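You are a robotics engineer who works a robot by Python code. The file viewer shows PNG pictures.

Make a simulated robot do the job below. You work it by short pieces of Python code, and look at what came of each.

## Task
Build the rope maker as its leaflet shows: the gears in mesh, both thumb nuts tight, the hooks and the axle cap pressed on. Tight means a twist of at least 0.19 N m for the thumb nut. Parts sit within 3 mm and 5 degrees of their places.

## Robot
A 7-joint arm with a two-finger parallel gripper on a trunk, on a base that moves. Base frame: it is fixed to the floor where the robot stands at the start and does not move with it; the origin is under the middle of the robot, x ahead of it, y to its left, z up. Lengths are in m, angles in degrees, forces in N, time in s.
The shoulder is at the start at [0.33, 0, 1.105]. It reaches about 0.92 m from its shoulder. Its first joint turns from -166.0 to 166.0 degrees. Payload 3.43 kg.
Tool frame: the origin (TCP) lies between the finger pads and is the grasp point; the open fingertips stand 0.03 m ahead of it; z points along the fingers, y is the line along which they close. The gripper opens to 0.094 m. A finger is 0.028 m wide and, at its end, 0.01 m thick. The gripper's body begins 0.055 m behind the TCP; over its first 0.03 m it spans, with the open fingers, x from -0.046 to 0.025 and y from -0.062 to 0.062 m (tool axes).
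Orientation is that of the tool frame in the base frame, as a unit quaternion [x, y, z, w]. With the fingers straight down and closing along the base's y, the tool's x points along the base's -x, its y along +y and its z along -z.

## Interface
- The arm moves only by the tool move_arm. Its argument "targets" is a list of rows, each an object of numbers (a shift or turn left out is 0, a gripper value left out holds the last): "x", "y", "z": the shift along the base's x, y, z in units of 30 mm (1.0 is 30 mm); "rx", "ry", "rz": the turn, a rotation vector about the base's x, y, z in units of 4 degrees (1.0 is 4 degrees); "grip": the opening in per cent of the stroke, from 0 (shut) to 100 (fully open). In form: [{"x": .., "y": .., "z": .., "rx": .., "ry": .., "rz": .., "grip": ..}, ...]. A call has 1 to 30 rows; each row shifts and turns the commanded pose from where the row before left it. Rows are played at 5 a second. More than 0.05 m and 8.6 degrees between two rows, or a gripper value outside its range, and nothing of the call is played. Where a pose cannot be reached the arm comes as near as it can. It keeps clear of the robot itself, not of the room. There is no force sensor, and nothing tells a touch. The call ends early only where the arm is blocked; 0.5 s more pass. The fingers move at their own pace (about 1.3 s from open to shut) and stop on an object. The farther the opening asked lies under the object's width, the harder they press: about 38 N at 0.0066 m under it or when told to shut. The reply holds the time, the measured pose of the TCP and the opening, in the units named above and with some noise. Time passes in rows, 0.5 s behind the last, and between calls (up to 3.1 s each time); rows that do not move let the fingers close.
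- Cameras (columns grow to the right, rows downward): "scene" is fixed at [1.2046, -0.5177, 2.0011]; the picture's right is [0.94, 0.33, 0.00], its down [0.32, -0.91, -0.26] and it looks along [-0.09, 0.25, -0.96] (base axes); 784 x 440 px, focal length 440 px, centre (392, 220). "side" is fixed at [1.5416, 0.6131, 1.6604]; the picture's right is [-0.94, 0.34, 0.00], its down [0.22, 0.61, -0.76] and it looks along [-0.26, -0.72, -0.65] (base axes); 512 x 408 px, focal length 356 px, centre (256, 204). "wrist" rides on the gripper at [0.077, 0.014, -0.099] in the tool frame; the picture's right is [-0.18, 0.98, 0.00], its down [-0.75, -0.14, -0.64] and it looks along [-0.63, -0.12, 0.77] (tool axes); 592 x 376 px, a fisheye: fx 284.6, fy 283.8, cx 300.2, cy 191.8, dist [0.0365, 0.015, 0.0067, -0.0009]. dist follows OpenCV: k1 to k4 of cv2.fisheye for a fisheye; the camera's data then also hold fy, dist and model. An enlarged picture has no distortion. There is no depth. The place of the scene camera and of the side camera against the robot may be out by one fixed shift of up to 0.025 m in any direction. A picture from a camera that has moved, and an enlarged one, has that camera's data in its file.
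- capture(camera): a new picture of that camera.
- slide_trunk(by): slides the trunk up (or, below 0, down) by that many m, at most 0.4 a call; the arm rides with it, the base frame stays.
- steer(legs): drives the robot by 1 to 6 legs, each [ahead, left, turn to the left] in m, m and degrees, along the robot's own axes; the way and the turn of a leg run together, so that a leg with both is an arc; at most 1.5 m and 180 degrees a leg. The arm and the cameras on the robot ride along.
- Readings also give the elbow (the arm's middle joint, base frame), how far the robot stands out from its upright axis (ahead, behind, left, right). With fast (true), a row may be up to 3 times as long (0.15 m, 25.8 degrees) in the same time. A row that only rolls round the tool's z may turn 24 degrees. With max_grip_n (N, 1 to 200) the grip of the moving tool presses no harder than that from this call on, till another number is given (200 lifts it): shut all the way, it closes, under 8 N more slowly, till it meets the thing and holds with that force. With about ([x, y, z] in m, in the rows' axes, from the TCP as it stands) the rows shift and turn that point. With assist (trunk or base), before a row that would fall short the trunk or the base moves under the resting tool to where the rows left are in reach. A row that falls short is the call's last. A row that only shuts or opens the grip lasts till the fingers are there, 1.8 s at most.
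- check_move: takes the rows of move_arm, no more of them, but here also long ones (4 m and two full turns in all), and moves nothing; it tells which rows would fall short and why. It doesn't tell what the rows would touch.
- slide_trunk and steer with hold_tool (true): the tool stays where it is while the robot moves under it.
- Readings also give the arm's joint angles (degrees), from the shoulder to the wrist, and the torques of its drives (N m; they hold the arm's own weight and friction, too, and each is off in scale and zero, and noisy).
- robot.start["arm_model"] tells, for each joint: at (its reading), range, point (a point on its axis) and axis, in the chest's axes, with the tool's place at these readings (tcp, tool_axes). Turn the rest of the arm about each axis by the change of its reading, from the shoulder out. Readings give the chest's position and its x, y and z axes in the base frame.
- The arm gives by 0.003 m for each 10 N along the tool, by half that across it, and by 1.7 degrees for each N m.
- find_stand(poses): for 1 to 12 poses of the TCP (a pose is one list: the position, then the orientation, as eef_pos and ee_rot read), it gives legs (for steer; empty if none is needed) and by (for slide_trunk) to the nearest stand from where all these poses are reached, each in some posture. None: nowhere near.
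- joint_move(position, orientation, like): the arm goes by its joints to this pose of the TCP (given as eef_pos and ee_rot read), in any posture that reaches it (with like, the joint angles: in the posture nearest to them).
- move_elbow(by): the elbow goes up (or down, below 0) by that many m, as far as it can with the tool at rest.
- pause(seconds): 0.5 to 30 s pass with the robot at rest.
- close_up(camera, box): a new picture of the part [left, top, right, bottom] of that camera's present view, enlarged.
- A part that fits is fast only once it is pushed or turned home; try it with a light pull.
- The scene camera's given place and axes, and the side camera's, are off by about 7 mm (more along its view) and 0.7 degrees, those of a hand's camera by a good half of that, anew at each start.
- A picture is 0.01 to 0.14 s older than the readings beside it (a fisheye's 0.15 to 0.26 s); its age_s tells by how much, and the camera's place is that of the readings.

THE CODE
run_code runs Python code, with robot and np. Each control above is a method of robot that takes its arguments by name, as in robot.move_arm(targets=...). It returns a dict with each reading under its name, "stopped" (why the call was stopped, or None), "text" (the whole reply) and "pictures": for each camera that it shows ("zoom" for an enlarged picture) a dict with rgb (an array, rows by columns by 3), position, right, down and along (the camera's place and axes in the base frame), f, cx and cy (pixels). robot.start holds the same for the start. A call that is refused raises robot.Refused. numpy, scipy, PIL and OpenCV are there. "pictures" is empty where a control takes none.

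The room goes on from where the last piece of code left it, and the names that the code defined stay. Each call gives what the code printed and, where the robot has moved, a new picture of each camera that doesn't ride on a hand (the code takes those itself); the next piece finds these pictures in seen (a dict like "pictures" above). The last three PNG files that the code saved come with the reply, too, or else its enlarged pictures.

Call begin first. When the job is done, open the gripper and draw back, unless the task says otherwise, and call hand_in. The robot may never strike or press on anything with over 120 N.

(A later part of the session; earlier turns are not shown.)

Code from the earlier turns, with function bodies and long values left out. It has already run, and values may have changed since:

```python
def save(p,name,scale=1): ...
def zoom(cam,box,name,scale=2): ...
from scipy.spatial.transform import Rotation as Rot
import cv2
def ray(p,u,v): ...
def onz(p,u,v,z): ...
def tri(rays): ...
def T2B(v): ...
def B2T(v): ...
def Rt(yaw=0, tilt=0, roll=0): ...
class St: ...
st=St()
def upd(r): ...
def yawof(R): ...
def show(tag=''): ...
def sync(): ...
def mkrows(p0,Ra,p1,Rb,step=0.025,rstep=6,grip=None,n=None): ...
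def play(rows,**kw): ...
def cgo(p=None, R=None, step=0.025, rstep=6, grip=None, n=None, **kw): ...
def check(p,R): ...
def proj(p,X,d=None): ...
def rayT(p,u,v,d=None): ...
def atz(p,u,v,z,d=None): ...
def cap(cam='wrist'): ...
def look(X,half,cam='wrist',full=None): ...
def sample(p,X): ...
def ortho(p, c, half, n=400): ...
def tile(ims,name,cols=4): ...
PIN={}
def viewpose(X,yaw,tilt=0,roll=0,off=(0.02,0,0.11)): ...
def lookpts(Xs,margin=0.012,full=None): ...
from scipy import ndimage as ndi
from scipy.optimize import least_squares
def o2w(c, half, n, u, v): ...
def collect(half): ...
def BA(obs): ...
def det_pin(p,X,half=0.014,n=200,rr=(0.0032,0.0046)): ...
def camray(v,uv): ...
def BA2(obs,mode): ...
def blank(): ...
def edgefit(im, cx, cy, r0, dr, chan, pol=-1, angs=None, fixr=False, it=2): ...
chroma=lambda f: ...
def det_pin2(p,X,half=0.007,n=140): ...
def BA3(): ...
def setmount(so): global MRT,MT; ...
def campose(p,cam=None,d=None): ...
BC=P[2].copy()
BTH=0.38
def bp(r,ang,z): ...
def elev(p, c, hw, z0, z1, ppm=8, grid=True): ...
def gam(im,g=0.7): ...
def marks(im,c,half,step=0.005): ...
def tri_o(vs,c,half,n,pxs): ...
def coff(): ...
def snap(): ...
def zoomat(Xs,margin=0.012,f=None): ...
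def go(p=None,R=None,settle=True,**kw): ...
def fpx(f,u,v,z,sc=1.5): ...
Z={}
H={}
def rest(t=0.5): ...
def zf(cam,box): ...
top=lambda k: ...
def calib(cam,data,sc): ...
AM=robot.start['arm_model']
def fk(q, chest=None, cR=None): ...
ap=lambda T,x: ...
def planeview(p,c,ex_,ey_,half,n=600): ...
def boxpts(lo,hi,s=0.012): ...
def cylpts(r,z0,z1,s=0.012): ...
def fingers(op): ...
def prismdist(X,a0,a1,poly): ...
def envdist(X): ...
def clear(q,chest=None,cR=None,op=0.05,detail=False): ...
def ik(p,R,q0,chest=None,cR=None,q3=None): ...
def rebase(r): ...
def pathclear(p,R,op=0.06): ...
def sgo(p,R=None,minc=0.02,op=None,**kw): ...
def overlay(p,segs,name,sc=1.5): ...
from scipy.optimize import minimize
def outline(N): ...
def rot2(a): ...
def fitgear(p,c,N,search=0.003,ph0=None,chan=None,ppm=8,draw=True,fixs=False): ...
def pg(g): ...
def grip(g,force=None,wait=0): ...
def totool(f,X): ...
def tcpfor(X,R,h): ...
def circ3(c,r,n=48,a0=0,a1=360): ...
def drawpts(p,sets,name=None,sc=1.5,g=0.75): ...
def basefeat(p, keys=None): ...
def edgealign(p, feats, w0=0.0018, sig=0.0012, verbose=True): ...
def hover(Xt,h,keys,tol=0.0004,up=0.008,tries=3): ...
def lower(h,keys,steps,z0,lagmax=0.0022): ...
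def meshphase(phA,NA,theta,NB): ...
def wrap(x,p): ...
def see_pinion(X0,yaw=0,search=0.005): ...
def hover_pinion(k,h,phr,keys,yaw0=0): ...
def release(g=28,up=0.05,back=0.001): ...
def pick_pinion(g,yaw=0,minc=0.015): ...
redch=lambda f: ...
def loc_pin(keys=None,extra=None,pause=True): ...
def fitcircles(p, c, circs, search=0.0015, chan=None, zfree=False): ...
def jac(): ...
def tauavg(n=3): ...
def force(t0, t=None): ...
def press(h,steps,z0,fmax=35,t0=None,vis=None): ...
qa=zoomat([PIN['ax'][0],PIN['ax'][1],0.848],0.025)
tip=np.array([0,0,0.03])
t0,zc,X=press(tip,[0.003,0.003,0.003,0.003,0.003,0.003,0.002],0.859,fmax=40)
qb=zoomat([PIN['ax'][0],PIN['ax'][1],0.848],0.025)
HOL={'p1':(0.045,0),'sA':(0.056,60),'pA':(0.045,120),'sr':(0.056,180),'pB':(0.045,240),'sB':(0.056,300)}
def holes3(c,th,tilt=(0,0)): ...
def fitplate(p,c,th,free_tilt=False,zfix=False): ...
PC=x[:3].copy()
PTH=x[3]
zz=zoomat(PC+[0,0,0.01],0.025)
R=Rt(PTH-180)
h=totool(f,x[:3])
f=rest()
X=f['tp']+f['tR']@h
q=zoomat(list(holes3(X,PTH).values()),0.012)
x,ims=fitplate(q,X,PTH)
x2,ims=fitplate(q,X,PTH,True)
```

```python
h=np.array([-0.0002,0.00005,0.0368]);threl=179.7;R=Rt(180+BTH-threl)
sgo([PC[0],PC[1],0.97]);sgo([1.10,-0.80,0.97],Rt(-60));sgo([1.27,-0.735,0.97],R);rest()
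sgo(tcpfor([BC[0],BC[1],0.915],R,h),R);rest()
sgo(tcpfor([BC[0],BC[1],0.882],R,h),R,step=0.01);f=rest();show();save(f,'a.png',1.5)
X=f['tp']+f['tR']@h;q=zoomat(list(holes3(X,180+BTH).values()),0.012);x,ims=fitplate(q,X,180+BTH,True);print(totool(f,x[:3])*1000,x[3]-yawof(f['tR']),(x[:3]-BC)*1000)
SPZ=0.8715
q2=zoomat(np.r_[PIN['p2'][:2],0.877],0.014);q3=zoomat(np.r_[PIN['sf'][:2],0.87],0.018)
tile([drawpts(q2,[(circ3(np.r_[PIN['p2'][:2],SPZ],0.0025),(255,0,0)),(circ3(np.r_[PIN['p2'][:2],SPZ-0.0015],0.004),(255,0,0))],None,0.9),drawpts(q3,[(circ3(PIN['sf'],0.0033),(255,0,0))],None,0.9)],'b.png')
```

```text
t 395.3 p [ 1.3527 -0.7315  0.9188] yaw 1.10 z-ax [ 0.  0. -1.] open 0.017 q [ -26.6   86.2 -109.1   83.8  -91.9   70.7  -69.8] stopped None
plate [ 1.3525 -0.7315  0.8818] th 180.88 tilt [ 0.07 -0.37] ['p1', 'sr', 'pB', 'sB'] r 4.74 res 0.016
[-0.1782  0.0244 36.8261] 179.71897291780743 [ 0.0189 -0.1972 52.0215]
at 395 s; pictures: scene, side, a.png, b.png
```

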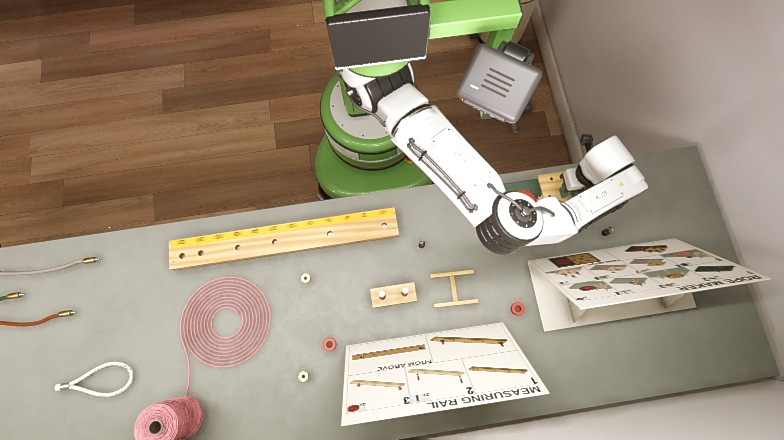

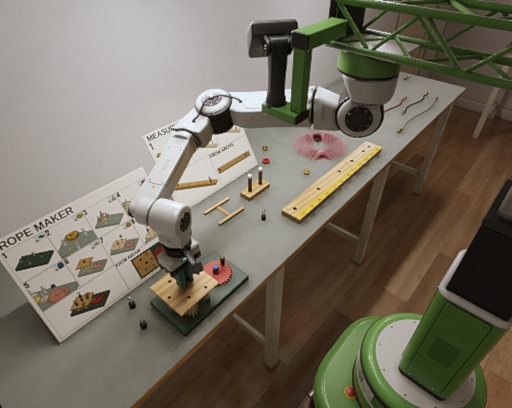

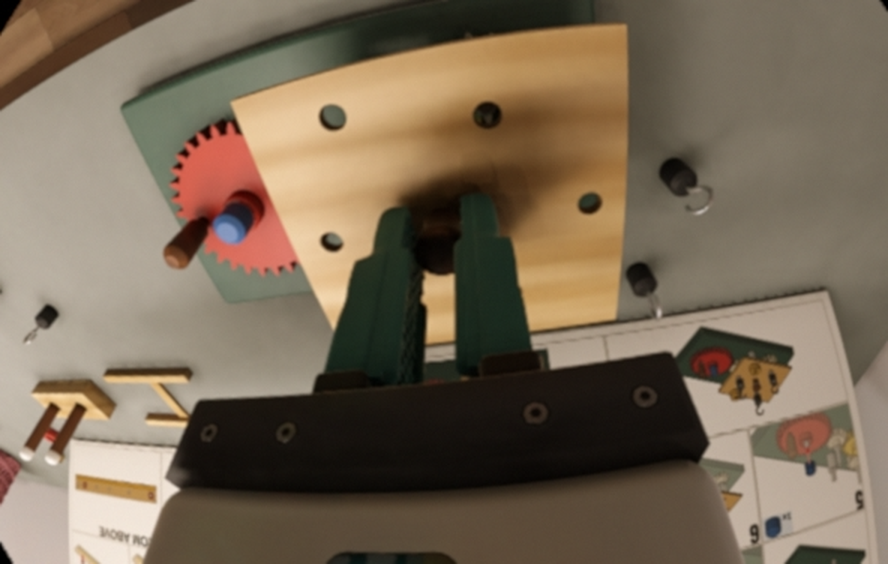

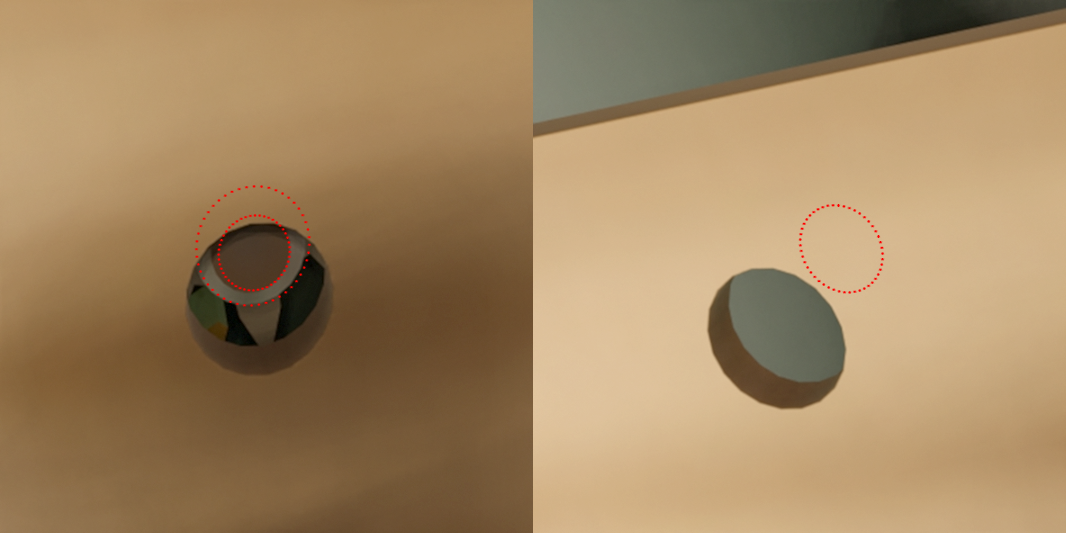

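```python
cgo(None,Rot.from_euler('z',-0.45,degrees=True).as_matrix()@st.cR);f=rest();print(yawof(f['tR'])+threl)
t0,zc,X=press(h,[0.003,0.003,0.003,0.004,0.004,0.003,0.004,0.003,0.003,0.002,0.002],0.882,fmax=5)
f=st.full;save(f,'a.png',1.5)
```

```text
180.39831267430162
cmd z 0.8790 part [ 1.3523 -0.7313  0.8798] lag 0.8 tilt [-0.03  0.07  0.45] F [-0.4  0.1 -0.1] M [-0.02 -0.09 -0.03] 0.017
cmd z 0.8760 part [ 1.3531 -0.7319  0.8755] lag -0.5 tilt [-0.02 -0.03  0.4 ] F [0.1 0.1 0.5] M [-0.11  0.07 -0.05] 0.017
cmd z 0.8730 part [ 1.3523 -0.7316  0.8734] lag 0.4 tilt [0.05 0.09 0.39] F [0.4 0.3 0.1] M [-0.15  0.12 -0.03] 0.017
cmd z 0.8690 part [ 1.3525 -0.7317  0.8691] lag 0.1 tilt [-0.03  0.08  0.48] F [ 0.3  0.5 -0.9] M [-0.08  0.1  -0.01] 0.017
cmd z 0.8650 part [ 1.3537 -0.7316  0.8653] lag 0.3 tilt [-0.03 -0.01  0.57] F [ 0.   0.7 -0.3] M [-0.15  0.03  0.  ] 0.017
cmd z 0.8620 part [ 1.3532 -0.7315  0.8619] lag -0.1 tilt [0.03 0.08 0.42] F [-0.4 -0.  -0.1] M [-0.03 -0.02 -0.05] 0.017
cmd z 0.8580 part [ 1.3526 -0.7306  0.8573] lag -0.7 tilt [-0.02  0.08  0.44] F [-0.5  0.4 -0. ] M [-0.1  -0.08  0.01] 0.017
cmd z 0.8550 part [ 1.353  -0.7302  0.8563] lag 1.3 tilt [-0.07  0.16  0.46] F [-0.1  0.5 -0.3] M [-0.1   0.   -0.03] 0.017
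cmd z 0.8520 part [ 1.3528 -0.7307  0.8518] lag -0.2 tilt [-0.    0.04  0.47] F [-0.5  0.7  0.1] M [-0.17 -0.04 -0.05] 0.017
cmd z 0.8500 part [ 1.3531 -0.7308  0.8501] lag 0.1 tilt [-0.02  0.02  0.45] F [-0.6  0.1  0.2] M [-0.06 -0.08 -0.03] 0.017
cmd z 0.8480 part [ 1.3522 -0.7312  0.8493] lag 1.3 tilt [-0.01  0.22  0.5 ] F [ 0.3 -0.1 -3.4] M [-0.01 -0.2  -0.02] 0.017
at 416 s; pictures: scene, side, a.png
```

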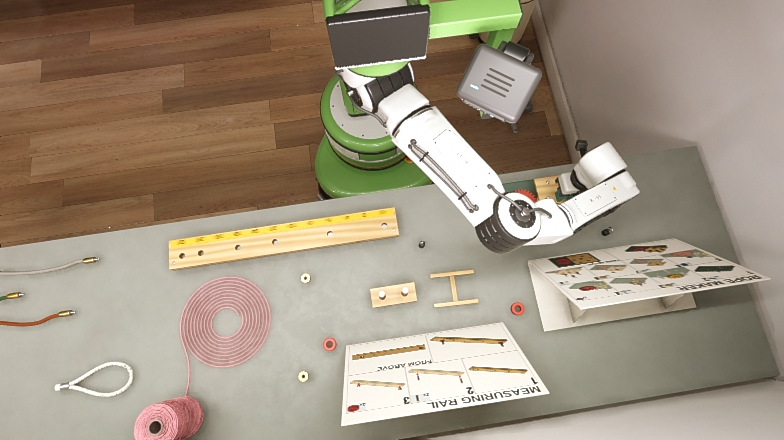

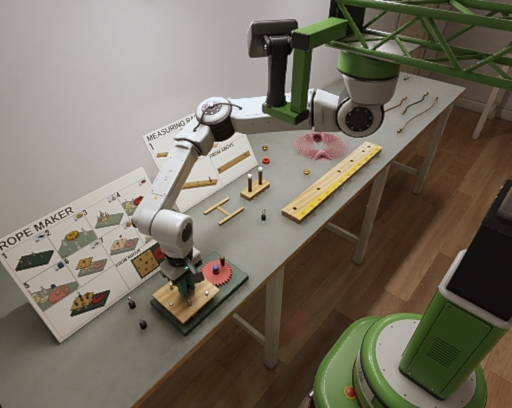

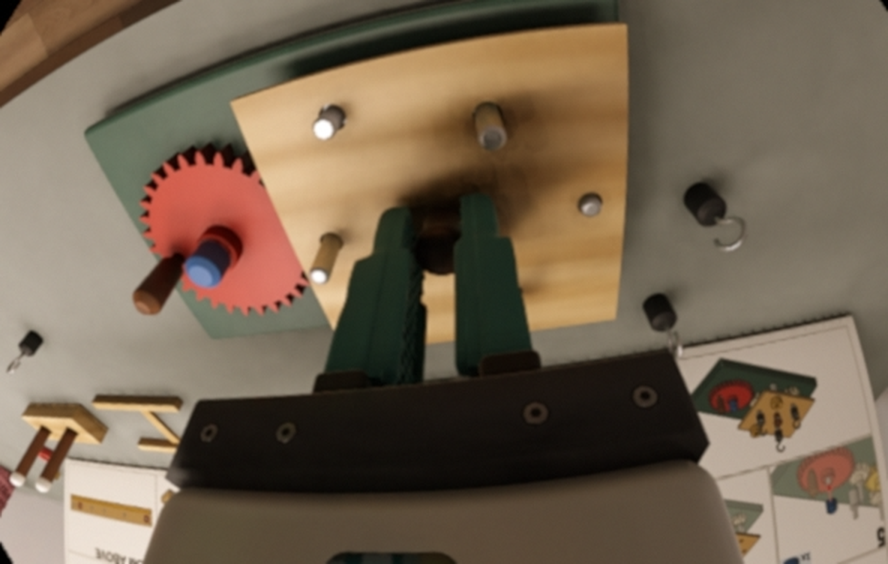

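```python
release(32,0.06)
Pp,R=viewpose([BC[0]-0.02,BC[1],0.85],0,0,0,(0.02,0,0.11));sgo(Pp,R,grip=60);f=rest()
q=zoomat([PIN['sf'],PIN['sb'],PIN['sr'],PIN['p2']],0.025);save(q,'a.png',1.2)
zz=zoomat(PIN['sb'],0.02);e1=gam(elev(zz,PIN['sb'],0.012,0.84,0.87,14))
NUT1=np.array([0.6235,-0.843,0.812])
sgo([1.2,-0.74,0.97],Rt(0));sgo([0.9,-0.80,0.97],Rt(-10));sgo([NUT1[0],NUT1[1],0.96],Rt(-10));sgo([NUT1[0],NUT1[1],0.885]);f=rest();Z['n1']=zoomat(NUT1,0.025);show()
sgo([NUT1[0],NUT1[1],0.885],Rt(-100),rstep=8);f=rest();Z['n2']=zoomat(NUT1,0.025);show()
tile([marks(ortho(Z[k],NUT1,0.021,420),None,0.021) for k in ('n1','n2')]+[e1],'b.png')
```

```text
t 429.7 p [ 0.6245 -0.8446  0.887 ] yaw -9.59 z-ax [ 0.0027 -0.0009 -1.    ] open 0.0563 q [  85.4   97.  -127.9  106.7  -94.2   51.7 -150.3] stopped None
 t 432.9 p [ 0.6245 -0.8445  0.8871] yaw -99.59 z-ax [ 0.0032  0.0031 -1.    ] open 0.0563 q [  87.9   93.7 -124.3  106.6  -96.6   56.1  -60.9] stopped None
at 433 s; pictures: scene, side, a.png, b.png
```

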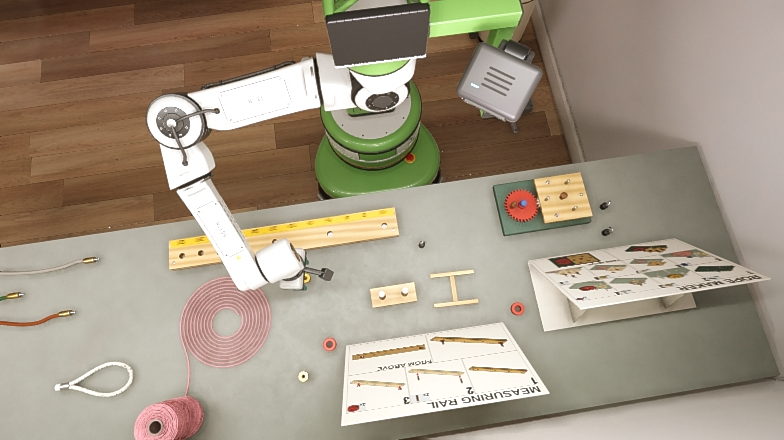

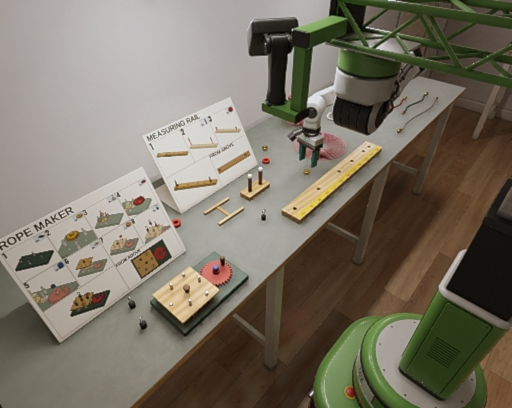

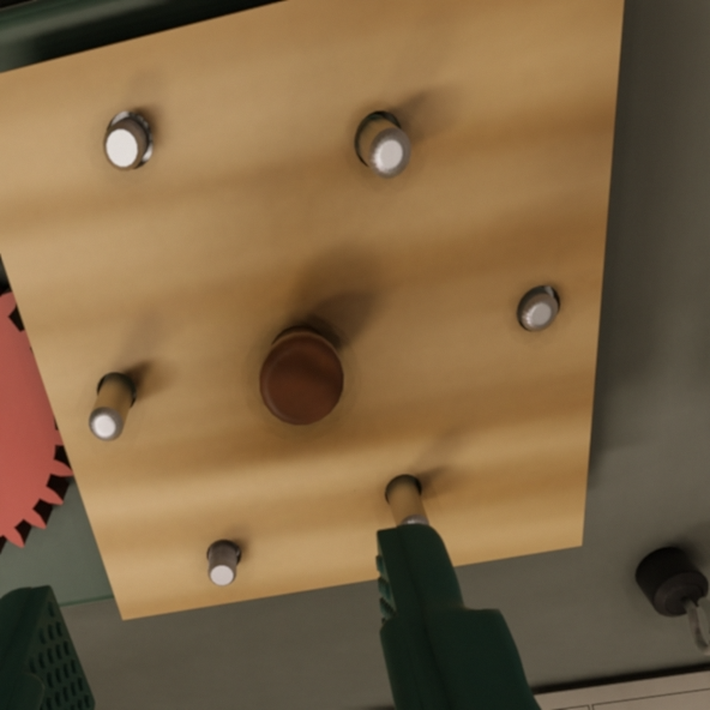

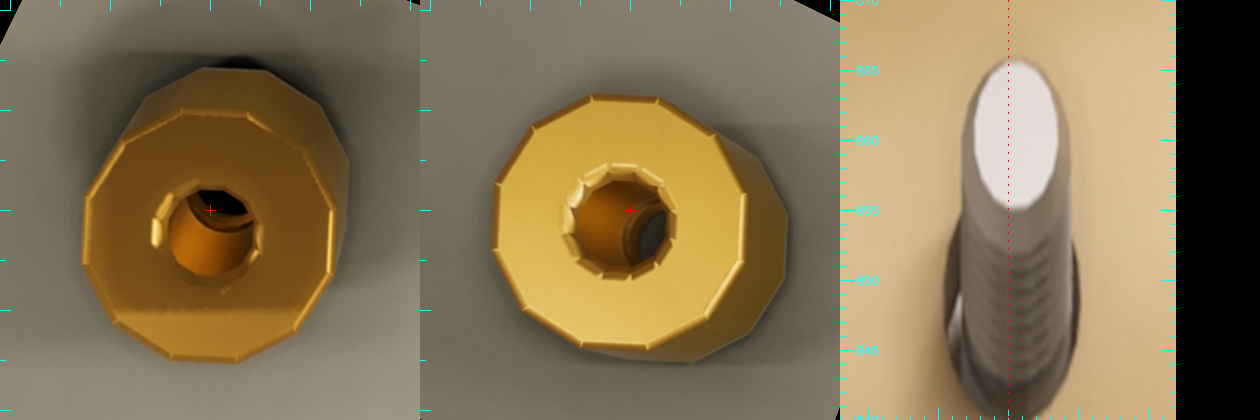

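```python
x,res=tri_o([Z['n1'],Z['n2']],NUT1,0.021,420,[(209,236),(201,222)]);print(x,res)
print(tri_o([Z['n1'],Z['n2']],NUT1,0.021,420,[(350,162),(367,215)]),tri_o([Z['n1'],Z['n2']],NUT1,0.021,420,[(336,209),(327,196)]))
NUT1=x.copy()
def fitnut(p,c,ph0=None,search=0.002,rf=0.01255,show_=True):
    # 12-gon outline of the top face (flat normals at ph+30k)
    half=0.017+search;ppm=10;n=int(2*half*1000*ppm);s_=2*half/n;im=ortho(p,c,half,n);I=np.log(im.astype(np.float32)+15)
    a=np.radians(np.repeat(np.arange(12)*30,7));t=np.tile(np.linspace(-0.003,0.003,7),12);Nn=np.c_[np.cos(a),np.sin(a)];Pp=Nn*rf+np.c_[-Nn[:,1],Nn[:,0]]*t[:,None]
    def score(x,G,d):
        R=rot2(x[2]);Q=Pp@R.T+x[:2]/1000;Nr=Nn@R.T;v=[]
        for sg in (-1,1):
            X=Q+sg*d*Nr;v.append(np.array([ndi.map_coordinates(G[...,k],[n/2-0.5-X[:,1]/s_,X[:,0]/s_+n/2-0.5],order=1,mode='nearest') for k in range(3)]))
        return -np.tanh(np.linalg.norm(v[0]-v[1],axis=0)/0.5).mean()
    G1=cv2.GaussianBlur(I,(0,0),2.5);G2=cv2.GaussianBlur(I,(0,0),1.0);sr=np.arange(-search*1000,search*1000+.01,0.5)
    phs=np.arange(0,30,3.) if ph0 is None else ph0+np.arange(-6,7,3.)
    _,a_,b_,ph=min((score(np.array([u,v,w]),G1,0.0004),u,v,w) for u in sr for v in sr for w in phs);x=np.array([a_,b_,ph])
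    for G,d in ((G1,0.0004),(G2,0.00018)):
        r=minimize(score,x,args=(G,d),method='Nelder-Mead',options=dict(initial_simplex=np.vstack([x,x+np.diag([.3,.3,2])]),xatol=0.01));x=r.x
    im=gam(im).copy()
    for q_ in Pp@rot2(x[2]).T+x[:2]/1000: cv2.circle(im,(int(round((q_[0]/s_+n/2-0.5)*16)),int(round((n/2-0.5-q_[1]/s_)*16))),12,(255,0,0),-1,cv2.LINE_AA,4)
    C=np.array([c[0]+x[0]/1000,c[1]+x[1]/1000,c[2]]);print('nut',C,'ph %.1f score %.2f'%(x[2]%30,-r.fun));return C,x[2]%30,im
NZ=0.8095
c1,ph,im1=fitnut(Z['n1'],np.r_[NUT1[:2],NZ]);c2,ph2,im2=fitnut(Z['n2'],np.r_[NUT1[:2],NZ])
yaw=-92+wrap((ph+ph2)/2+92,30);R=Rt(yaw);c=(c1+c2)/2
sgo([c[0],c[1],0.87],R,grip=44);sgo([c[0],c[1],0.8315],R,step=0.012);f=rest();q=zoomat(c,0.022);c3,ph3,im3=fitnut(q,c,ph,0.0015);h0=totool(f,c3);print(h0*1000,f['tp'],wrap(ph3-yawof(f['tR']),30))
tile([im1,im2,im3],'a.png')
```

```text
[ 0.6237 -0.8446  0.8143] [0.1 0.1]
(array([ 0.6364, -0.8418,  0.8035]), array([0.22, 0.22])) (array([ 0.6362, -0.842 ,  0.8142]), array([0.16, 0.16]))
nut [ 0.6227 -0.8471  0.8095] ph 27.9 score 0.68
nut [ 0.6215 -0.844   0.8095] ph 27.9 score 0.86
nut [ 0.62   -0.844   0.8095] ph 27.7 score 0.79
[-2.3    -1.1631 22.6415] [ 0.6222 -0.8453  0.8321] -0.4959543422113768
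at 436 s; pictures: scene, side, a.png
```

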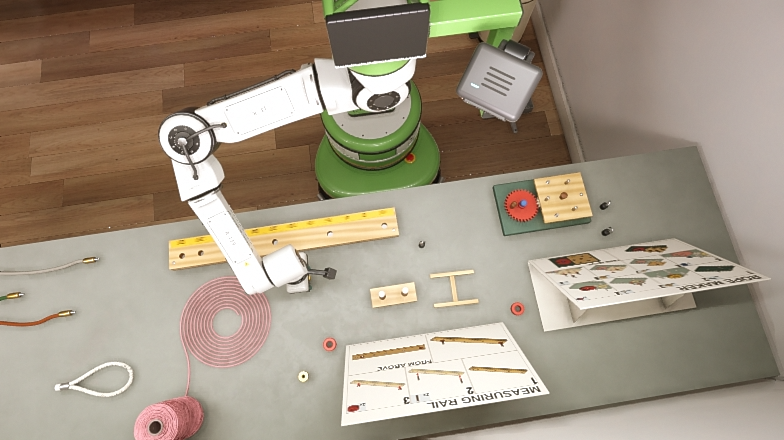

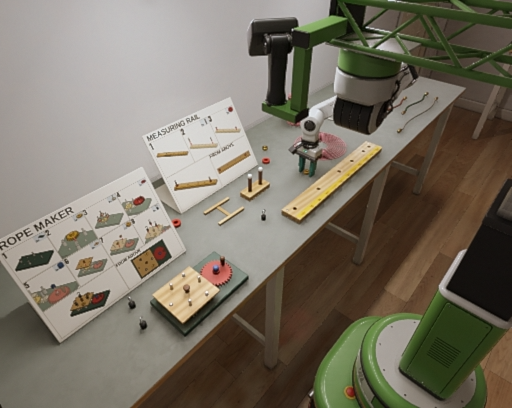

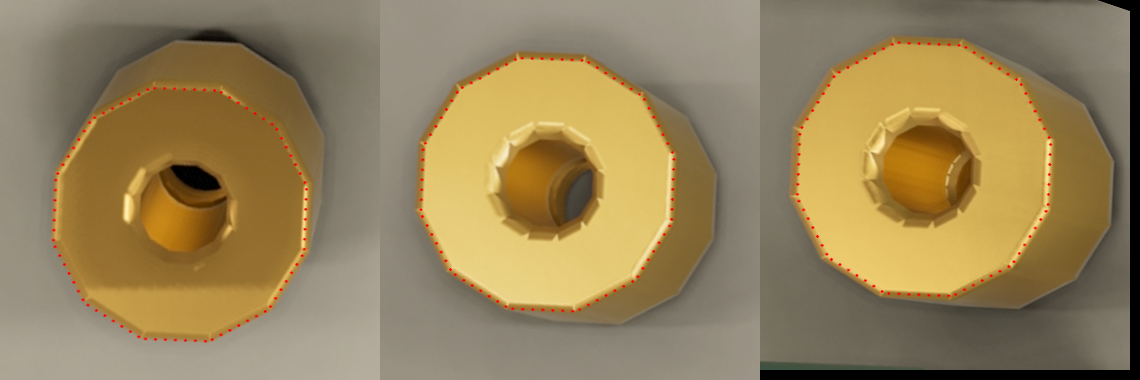

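```python
NZ=0.8143
c1,ph,im1=fitnut(Z['n1'],np.r_[NUT1[:2],NZ],28,rf=0.0121);c2,ph2,im2=fitnut(Z['n2'],np.r_[NUT1[:2],NZ],28,rf=0.0121);c3,ph3,im3=fitnut(q,np.r_[NUT1[:2],NZ],28,rf=0.0121)
sgo([c3[0],c3[1],0.89],step=0.012)
Rv=Rt(-20,-40);Pp=np.r_[NUT1[:2],0.807]-Rv@np.array([0.0,0,0.085]);print(Pp,Pp+Rv@MT)
sgo(Pp+[0,0,0.05],Rv);sgo(Pp,Rv);f=rest();zz=zoomat(np.r_[NUT1[:2],0.807],0.022);tile([gam(elev(zz,NUT1,0.018,0.79,0.825,14))],'b.png')
sgo(Pp+[0,0,0.05],Rv);sgo([NUT1[0],NUT1[1],0.90],R,rstep=8)
tile([im1,im2,im3],'a.png')
```

```text
nut [ 0.624  -0.8449  0.8143] ph 27.4 score 0.66
nut [ 0.6236 -0.8448  0.8143] ph 27.6 score 0.90
nut [ 0.6233 -0.845   0.8143] ph 26.1 score 0.80
[ 0.6424 -0.7933  0.8721] [ 0.7038 -0.6798  0.8963]
at 445 s; pictures: scene, side, b.png, a.png
```

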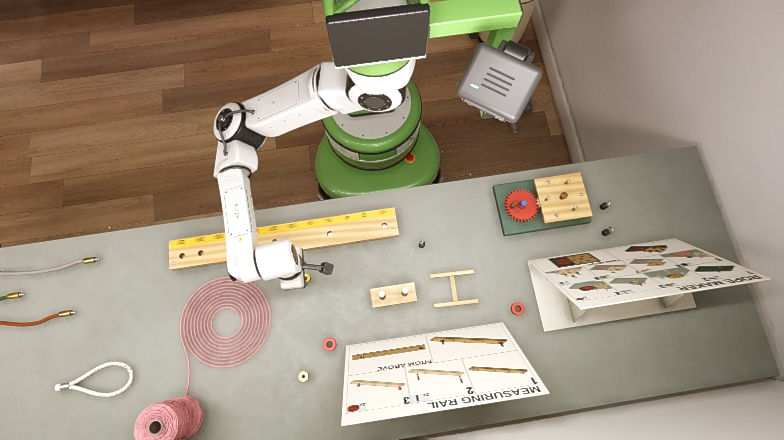

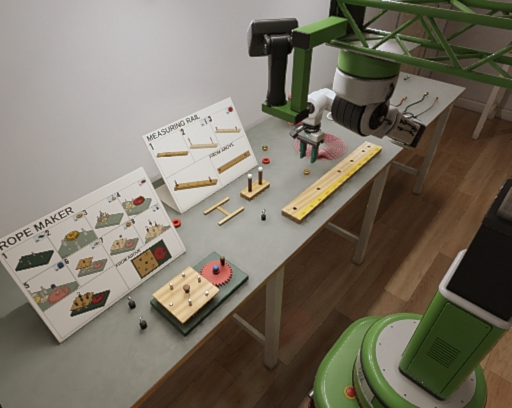

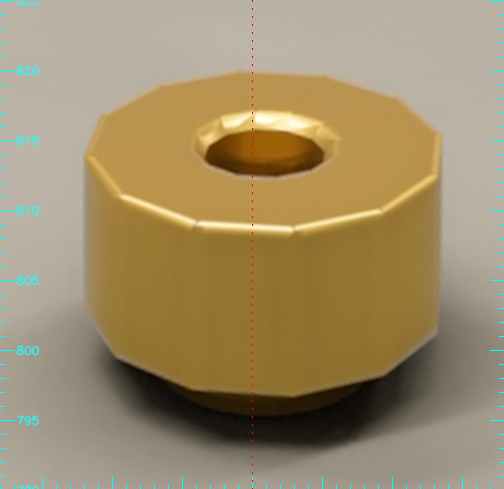

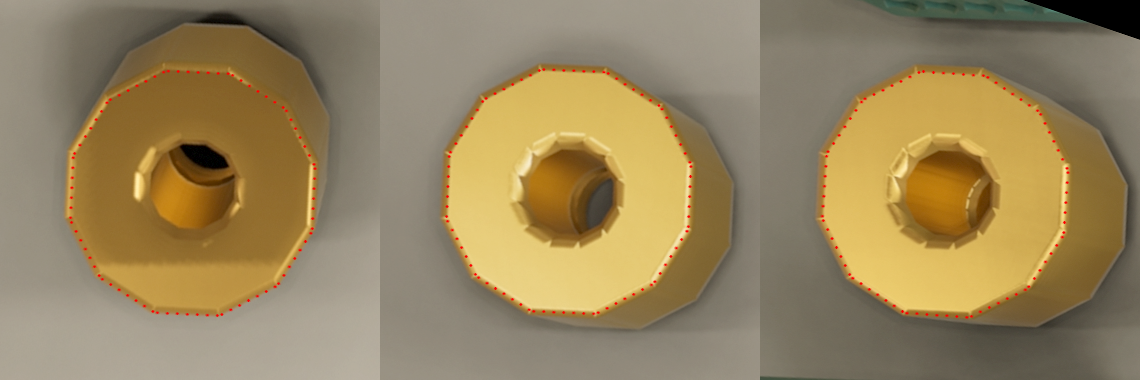

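```python
show();print(st.elbow)
_clear=clear
def clear(q,chest=None,cR=None,op=0.05,detail=False):
    d=_clear(q,chest,cR,op,True);Ts,tp,tR=fk(q,chest,cR)
    d['elb-table']=round(float(min(ap(Ts[3],AM['point'][3])[2],ap(Ts[4],AM['point'][4])[2])-0.085-0.92),3)
    return dict(sorted(d.items(),key=lambda t:t[1])[:4]) if detail else min(d.values())
if st.elbow[2]<1.2: upd(robot.move_elbow(by=float(1.28-st.elbow[2])));show();print(st.elbow)
c=np.array([0.6237,-0.8448,NZ]);R=Rt(-92.5)
sgo([c[0],c[1],0.8335],R,step=0.012,grip=44);f=rest();q=zoomat(c,0.022);c3,ph3,im3=fitnut(q,c,27.5,0.0015,0.0121);h0=totool(f,c3);print(h0*1000,f['tp'],wrap(ph3-yawof(f['tR']),30))
grip(0,200,2);f=rest();q=zoomat(c,0.022);c3,ph3,im4=fitnut(q,c3,27.5,0.001,0.0121);h1=totool(f,c3);print(h1*1000,f['tp'],wrap(ph3-yawof(f['tR']),30),st.open)
tile([im3,im4],'a.png')
```

```text
t 445.2 p [ 0.6243 -0.8448  0.9007] yaw -91.63 z-ax [ 0.0044  0.0009 -1.    ] open 0.0419 q [ 102.4   59.9  -93.4  109.6 -119.4   97.   -82. ] stopped None
[ 0.5539 -0.5245  1.0857]
 t 447.0 p [ 0.6242 -0.8447  0.9002] yaw -91.52 z-ax [ 0.0024  0.0014 -1.    ] open 0.0419 q [  89.1   93.4 -122.   107.6  -96.9   58.5  -69. ] stopped None
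[ 0.5074 -0.5908  1.2805]
nut [ 0.6236 -0.8455  0.8143] ph 28.7 score 0.81
[-0.2619  0.7367 19.5449] [ 0.6239 -0.8448  0.8338] 0.7107423947902021
nut [ 0.6237 -0.8453  0.8143] ph 28.4 score 0.67
[-0.2538  0.1895 19.6656] [ 0.6239 -0.8451  0.834 ] 0.40559652693207227 0.0242
at 451 s; pictures: scene, side, a.png
```

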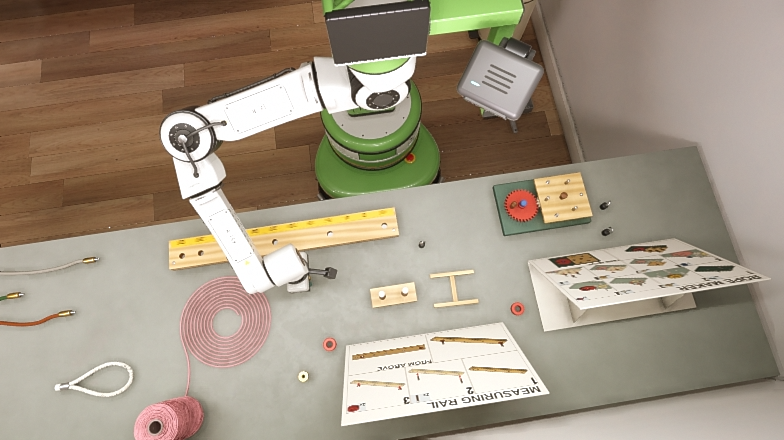

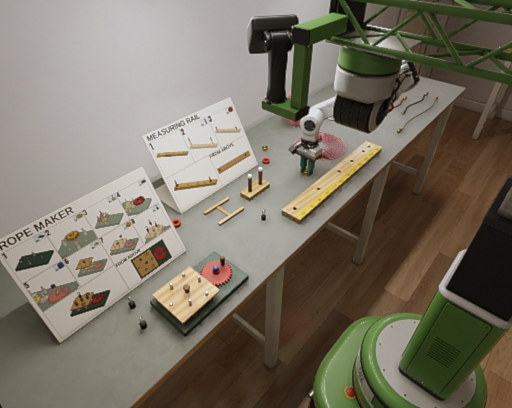

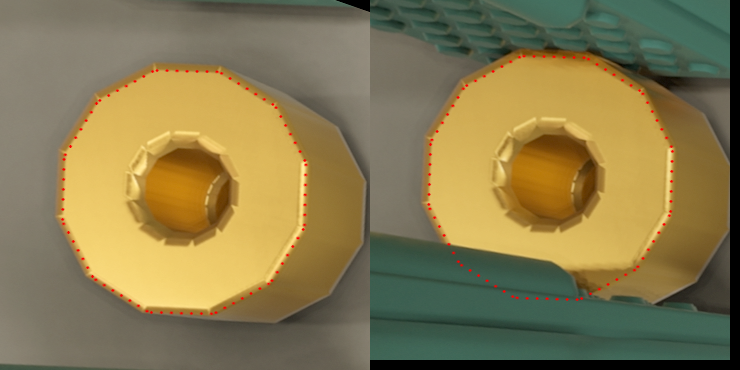

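```python
def fitmulti(p,circs,search=0.0015,sig=0.001):
    I=np.log(p['rgb'].astype(np.float32)+15);o=campose(p)[0];X=[];T=[];lab=[]
    for k,c,r,a0,a1 in circs:
        az=np.degrees(np.arctan2(o[1]-c[1],o[0]-c[0]));Y=circ3(c,r,max(6,int((a1-a0)/15)),az+a0,az+a1);X.append(Y);T.append(np.cross([0,0,1.],Y-c)/r);lab+=[k]*len(Y)
    X=np.concatenate(X);T=np.concatenate(T);lab=np.array(lab);uv=proj(p,X);ok=(uv.min(1)>6)&(uv.max(1)<586);X,T,lab,uv=X[ok],T[ok],lab[ok],uv[ok]
    tg=proj(p,X+T*1e-4)-uv;tg/=np.linalg.norm(tg,axis=1)[:,None];nr=np.c_[tg[:,1],-tg[:,0]]
    def grads(s):
        B=cv2.GaussianBlur(I,(0,0),s);return [(cv2.Sobel(B[...,i],cv2.CV_32F,1,0)*s/8,cv2.Sobel(B[...,i],cv2.CV_32F,0,1)*s/8) for i in range(3)]
    def val(t,G):
        u=(proj(p,X+t/1000)-0.5).T[::-1];return np.tanh(np.sqrt(sum((ndi.map_coordinates(a,u,order=1)*nr[:,0]+ndi.map_coordinates(b,u,order=1)*nr[:,1])**2 for a,b in G))/0.25)
    cost=lambda t,G:-val(t,G).sum()+0.5*((t/sig/1000)**2).sum()*0.5
    G1=grads(1.8);G2=grads(1.0);sr=np.arange(-search*1000,search*1000+.01,0.25)
    t=np.array(min([(cost(np.array([a,b,0]),G1),a,b) for a in sr for b in sr])[1:]+(0,))
    for G in (G1,G2): t=minimize(cost,t,args=(G,),method='Nelder-Mead',options=dict(initial_simplex=np.vstack([t,t+np.eye(3)*0.25]),xatol=0.01)).x
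    v=val(t,G2);print('model shift mm',np.round(t,2),{str(k):round(float(v[lab==k].mean()),2) for k in dict.fromkeys(lab)});return t/1000,X
FE={'sf':[(PIN['sf']+[0,0,0.0003],0.0030,-180,180)],'sb':[(PIN['sb']+[0,0,0.0003],0.0030,-180,180)],'sr':[(PIN['sr'],0.0024,-180,180)],'cap':[(np.r_[PIN['ax'][:2],0.8563],0.0056,-180,180),(np.r_[PIN['ax'][:2],0.8418],0.009,-70,70)]}
for i in '123': FE['t'+i]=[(np.r_[PIN['p'+i][:2],SPZ],0.0024,-180,180)]
def loc2(keys,extra=None,pause=True):
    f=rest() if pause else snap();cs=[(k,)+c for k in keys for c in FE[k]]
    q=zoomat([c[1] for c in cs]+([] if extra is None else list(extra)),0.012);t,X=fitmulti(q,cs)
    for d in (q,f): d['o']=d['o']-t;d['tp']=d['tp']-t
    q['X']=X;st.tp=f['tp'];return q
loc=loc2
h=np.array([-0.00025,0,0.0196]);SB=PIN['sb'].copy();SF=PIN['sf'].copy()
cgo(st.cp+[0,0,0.03],step=0.01);sgo([0.63,-0.84,0.98]);sgo([0.95,-0.80,0.98],Rt(-40));sgo([1.25,-0.76,0.98],Rt(30));R=Rt(70)
sgo(tcpfor([SB[0],SB[1],0.93],R,h),R);rest();sgo(tcpfor([SB[0],SB[1],0.90],R,h),R,step=0.01);show()
q=loc(['sb','sf','t1','sr']);print(q['tp']+q['tR']@h-SB);drawpts(q,[(q['X'],(255,0,0))],'a.png',1.5)
```

```text
t 463.0 p [ 1.3245 -0.7806  0.9195] yaw 70.26 z-ax [ 0.  0. -1.] open 0.0242 q [ -19.2   85.3 -107.5   85.3  -93.5   72.3 -144.5] stopped None
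model shift mm [-0.14  0.65  0.1 ] {'sb': 0.46, 'sf': 0.41, 't1': 0.27, 'sr': 0.36}
[ 0.0004 -0.0015  0.0402]
at 463 s; pictures: scene, side, a.png
```

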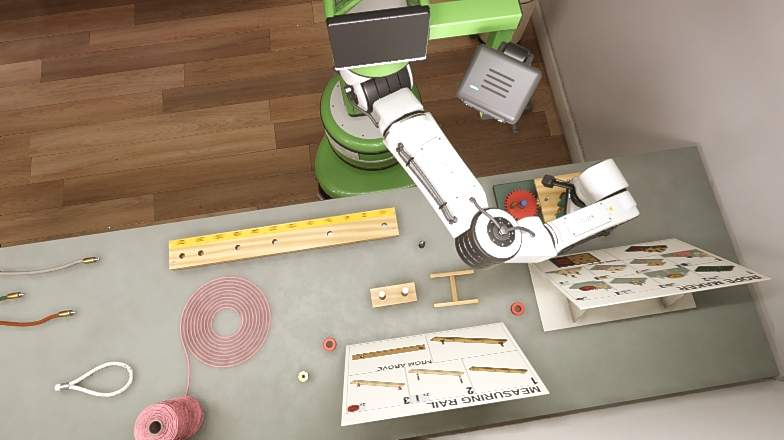

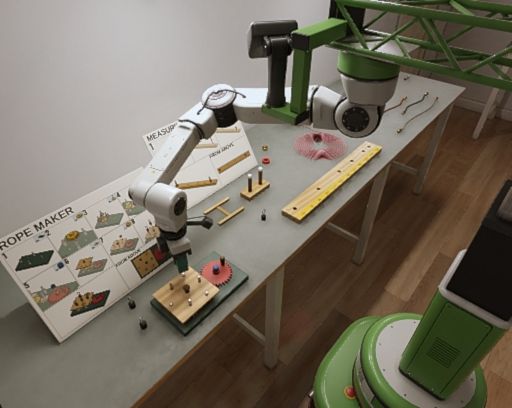

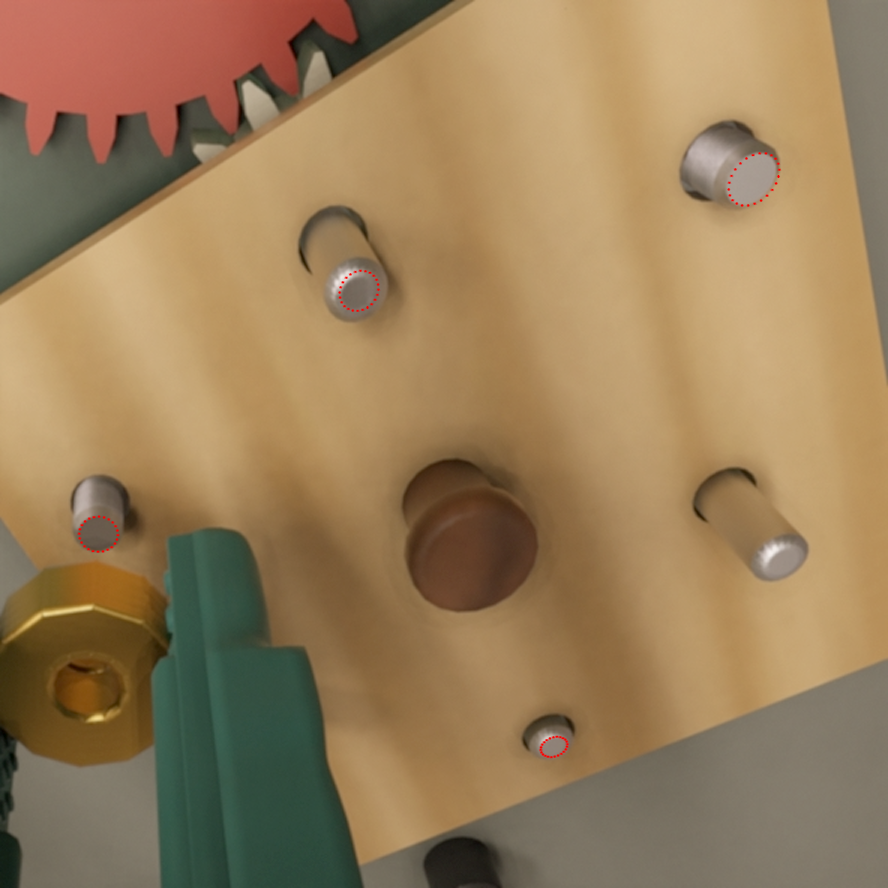

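```python
cgo(st.cp+[-0.0004,0.0015,-0.021],step=0.007)
keys=['sf','t1','t2','sr']
q,X=hover([SB[0],SB[1],0.879],h,keys,tol=0.0003,tries=4)
t0,zc,X=press(h,[0.003,0.002,0.002,0.002,0.002,0.002,0.002],X[2],fmax=2.5,vis=lambda:loc(keys,pause=False))
zz=zoomat(X-[0,0,0.008],0.028);save(zz,'a.png')
```

```text
model shift mm [ 0.64  0.62 -0.64] {'sf': 0.41, 't1': 0.26, 't2': 0.36, 'sr': 0.29}
part at [ 1.3233 -0.7797  0.8806] err mm [ 1.42 -0.25 -1.55] tilt [-0.19  0.04  0.25]
model shift mm [ 0.16 -0.19  0.34] {'sf': 0.44, 't1': 0.21, 't2': 0.33, 'sr': 0.32}
part at [ 1.3259 -0.7791  0.879 ] err mm [-1.18 -0.86  0.03] tilt [-0.14 -0.13  0.26]
model shift mm [0.62 0.05 0.25] {'sf': 0.45, 't1': 0.27, 't2': 0.33, 'sr': 0.36}
part at [ 1.3243 -0.7794  0.8793] err mm [ 0.41 -0.63 -0.34] tilt [-0.05 -0.02  0.07]
model shift mm [-0.01  0.16  0.46] {'sf': 0.47, 't1': 0.19, 't2': 0.35, 'sr': 0.34}
part at [ 1.3251 -0.7807  0.8791] err mm [-0.35  0.7  -0.12] tilt [-0.06  0.11  0.28]
model shift mm [ 0.26 -0.72  0.73] {'sf': 0.47, 't1': 0.22, 't2': 0.36, 'sr': 0.31}
cmd z 0.8761 part [ 1.3253 -0.7811  0.8766] lag 0.5 tilt [-0.09  0.05  0.29] F [-1.1  0.4 -0.1] M [-0.02 -0.15 -0.01] 0.0242
model shift mm [-0.02 -0.34  0.63] {'sf': 0.46, 't1': 0.25, 't2': 0.34, 'sr': 0.32}
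cmd z 0.8741 part [ 1.3247 -0.7806  0.8742] lag 0.1 tilt [-0.1   0.02  0.31] F [-0.1  0.2 -0.1] M [-0.04 -0.   -0.05] 0.0242
model shift mm [-0.25 -0.97 -0.32] {'sf': 0.44, 't1': 0.27, 't2': 0.34, 'sr': 0.31}
cmd z 0.8721 part [ 1.3255 -0.78    0.872 ] lag -0.1 tilt [-0.15  0.02  0.33] F [ 0.1 -0.8 -0.5] M [-0.01  0.05  0.01] 0.0242
model shift mm [ 0.77 -0.39  0.73] {'sf': 0.45, 't1': 0.26, 't2': 0.33, 'sr': 0.32}
cmd z 0.8701 part [ 1.3248 -0.78    0.8705] lag 0.4 tilt [-0.11  0.07  0.27] F [ 0.7 -2.  -0.2] M [-0.04  0.04 -0.08] 0.0242
model shift mm [ 0.06 -0.95  1.  ] {'sf': 0.45, 't1': 0.26, 't2': 0.34, 'sr': 0.33}
cmd z 0.8681 part [ 1.3246 -0.7796  0.8691] lag 1.0 tilt [-0.07  0.11  0.22] F [ 1.2 -2.1 -0.3] M [-0.05  0.   -0.07] 0.0242
model shift mm [ 0.08 -0.93  0.98] {'sf': 0.45, 't1': 0.25, 't2': 0.34, 'sr': 0.33}
cmd z 0.8661 part [ 1.3245 -0.7797  0.8691] lag 3.0 tilt [-0.06  0.12  0.25] F [ 1.4 -3.4 -6.1] M [-0.   -0.08 -0.02] 0.0242
at 481 s; pictures: scene, side, a.png
```

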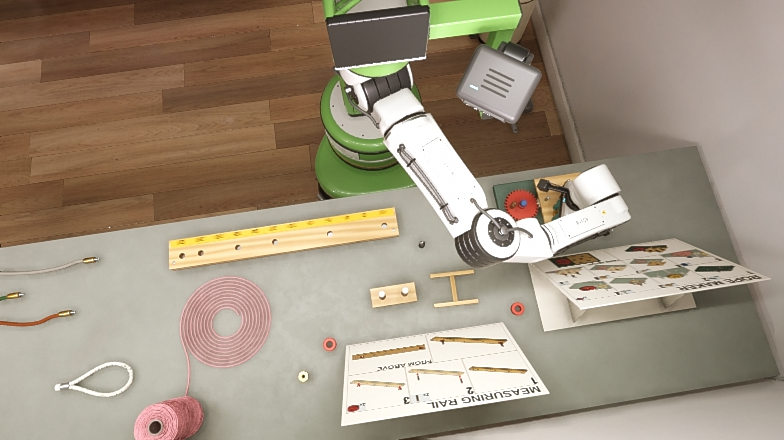

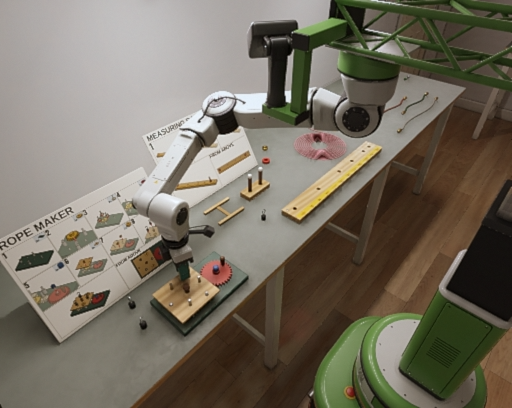

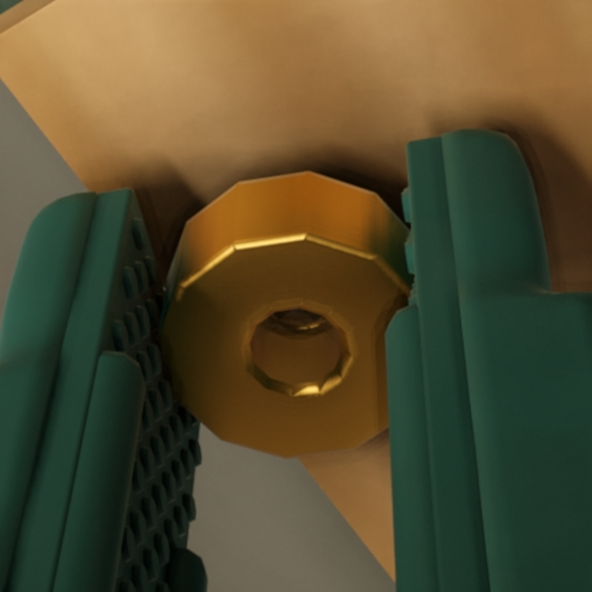

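```python
def turn(deg,dz=0.0,n=None):
    R=Rot.from_euler('z',-deg,degrees=True).as_matrix()@st.cR
    cgo(st.cp+[0,0,dz],R,n=n or int(np.ceil(abs(deg)/7.5)))
def tlog(tag=''):
    t7=[st.tau[6]];t=[st.tau]
    for i in range(2): upd(robot.pause(seconds=0.5));t7.append(st.tau[6]);t.append(st.tau)
    f=snap();X=f['tp']+f['tR']@h;w=force(t0,np.mean(t[1:],0));dy=wrap(yawof(f['tR'])-yawof(st.cR),360)
    print(tag,'yaw %.1f lag %.2f q7 %.1f'%(yawof(st.cR),dy,st.q[6]),'nut',X,'cmdz %.4f'%(st.cp[2]+coff()[2]-h[2]),'F',np.round(w[:3],1),'t7',np.round(t7,2),'open',st.open)
    return X,w,np.mean(t7[1:]),dy
cgo(st.cp+[-0.0003,0.0006,0.0007]);print(t0)
for i in range(5):
    turn(30,-0.0002);X,w,t7,dy=tlog()
    if t7-t0[6]>0.35: break
zz=zoomat(X-[0,0,0.008],0.028);save(zz,'a.png')
```

```text
[-0.8367 20.4767  9.7633  1.69    0.7467 -0.1333  0.1767]
 yaw 40.0 lag 0.22 q7 -115.1 nut [ 1.3244 -0.7801  0.8697] cmdz 0.8668 F [ 1.4 -1.2 -5.9] t7 [0.2  0.22 0.21] open 0.0242
 yaw 10.0 lag 0.42 q7 -85.6 nut [ 1.3249 -0.7805  0.8699] cmdz 0.8666 F [-0.4 -1.2 -3.4] t7 [0.24 0.25 0.26] open 0.0242
 yaw -20.0 lag 0.27 q7 -55.6 nut [ 1.3245 -0.7799  0.8699] cmdz 0.8664 F [-0.1 -0.6 -3. ] t7 [0.28 0.19 0.22] open 0.0242
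 yaw -50.0 lag 0.25 q7 -25.8 nut [ 1.3252 -0.7803  0.8687] cmdz 0.8662 F [-0.  -0.2 -3.6] t7 [0.32 0.19 0.22] open 0.0242
 yaw -80.0 lag 0.18 q7 4.1 nut [ 1.325  -0.7805  0.8681] cmdz 0.8660 F [-4.3  0.6 -3.5] t7 [0.25 0.25 0.28] open 0.0242
at 492 s; pictures: scene, side, a.png
```

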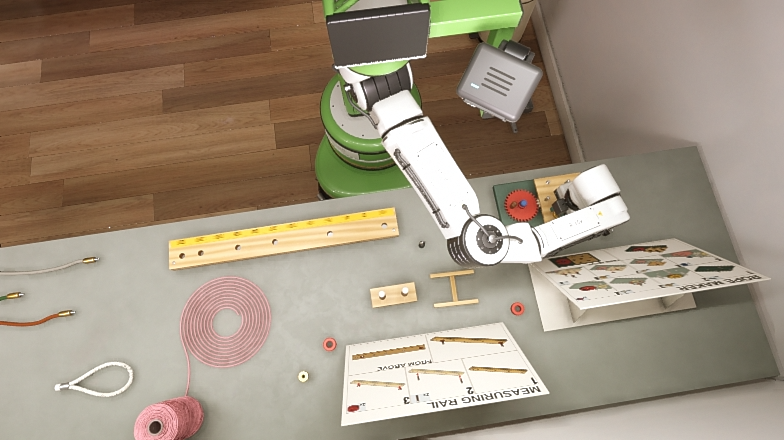

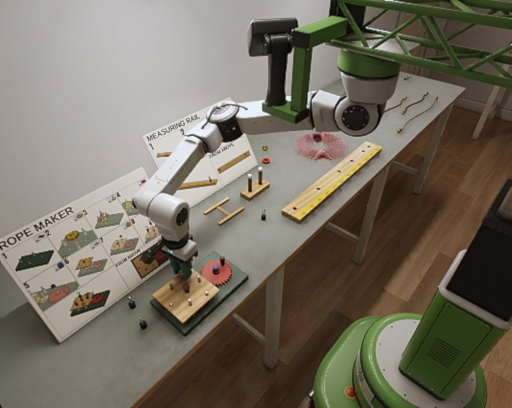

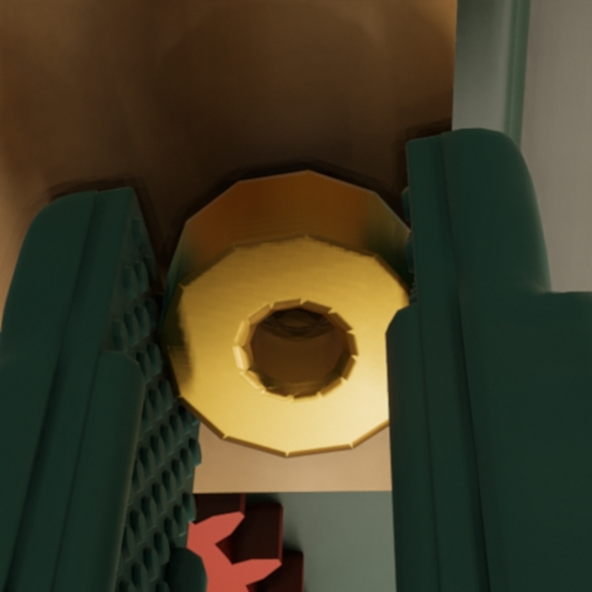

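```python
for yw in (-140,-180,-220):
    qq=st.q.copy();qq[6]+=yawof(st.cR)-yw;print(yw,qq[6],clear(qq,op=0.04,detail=True))
for i in range(5):
    turn(30,-0.0002);X,w,t7,dy=tlog()
    if t7-0.23>0.3: break
zz=zoomat(X-[0,0,0.008],0.028);save(zz,'a.png')
```

```text
-140 64.10000000000002 {'hand-L1': 0.078, 'elb-L1': 0.105, 'fore-L1': 0.118, 'elb-table': 0.142}
-180 104.10000000000002 {'hand-L1': 0.078, 'elb-L1': 0.105, 'fore-L1': 0.118, 'elb-table': 0.142}
-220 144.10000000000002 {'hand-L1': 0.088, 'elb-L1': 0.105, 'fore-L1': 0.118, 'elb-table': 0.142}
 yaw -110.0 lag 0.05 q7 34.0 nut [ 1.3253 -0.7804  0.8681] cmdz 0.8658 F [-4.3  0.5 -2.3] t7 [0.27 0.24 0.26] open 0.0242
 yaw -140.0 lag 0.40 q7 63.0 nut [ 1.325  -0.7798  0.8691] cmdz 0.8656 F [-5.8  4.1 -3.2] t7 [0.16 0.24 0.29] open 0.0242
 yaw -170.0 lag 0.09 q7 92.5 nut [ 1.325  -0.7794  0.8688] cmdz 0.8654 F [-2.2  4.4 -3. ] t7 [0.25 0.28 0.24] open 0.0242
 yaw 160.0 lag 0.06 q7 121.7 nut [ 1.3252 -0.7796  0.8683] cmdz 0.8652 F [-3.1  4.7 -2.5] t7 [0.26 0.24 0.23] open 0.0242
 yaw 130.0 lag 0.41 q7 150.5 nut [ 1.3247 -0.7796  0.8692] cmdz 0.8650 F [-3.4  5.9  0.4] t7 [0.22 0.24 0.22] open 0.0242
at 503 s; pictures: scene, side, a.png
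```

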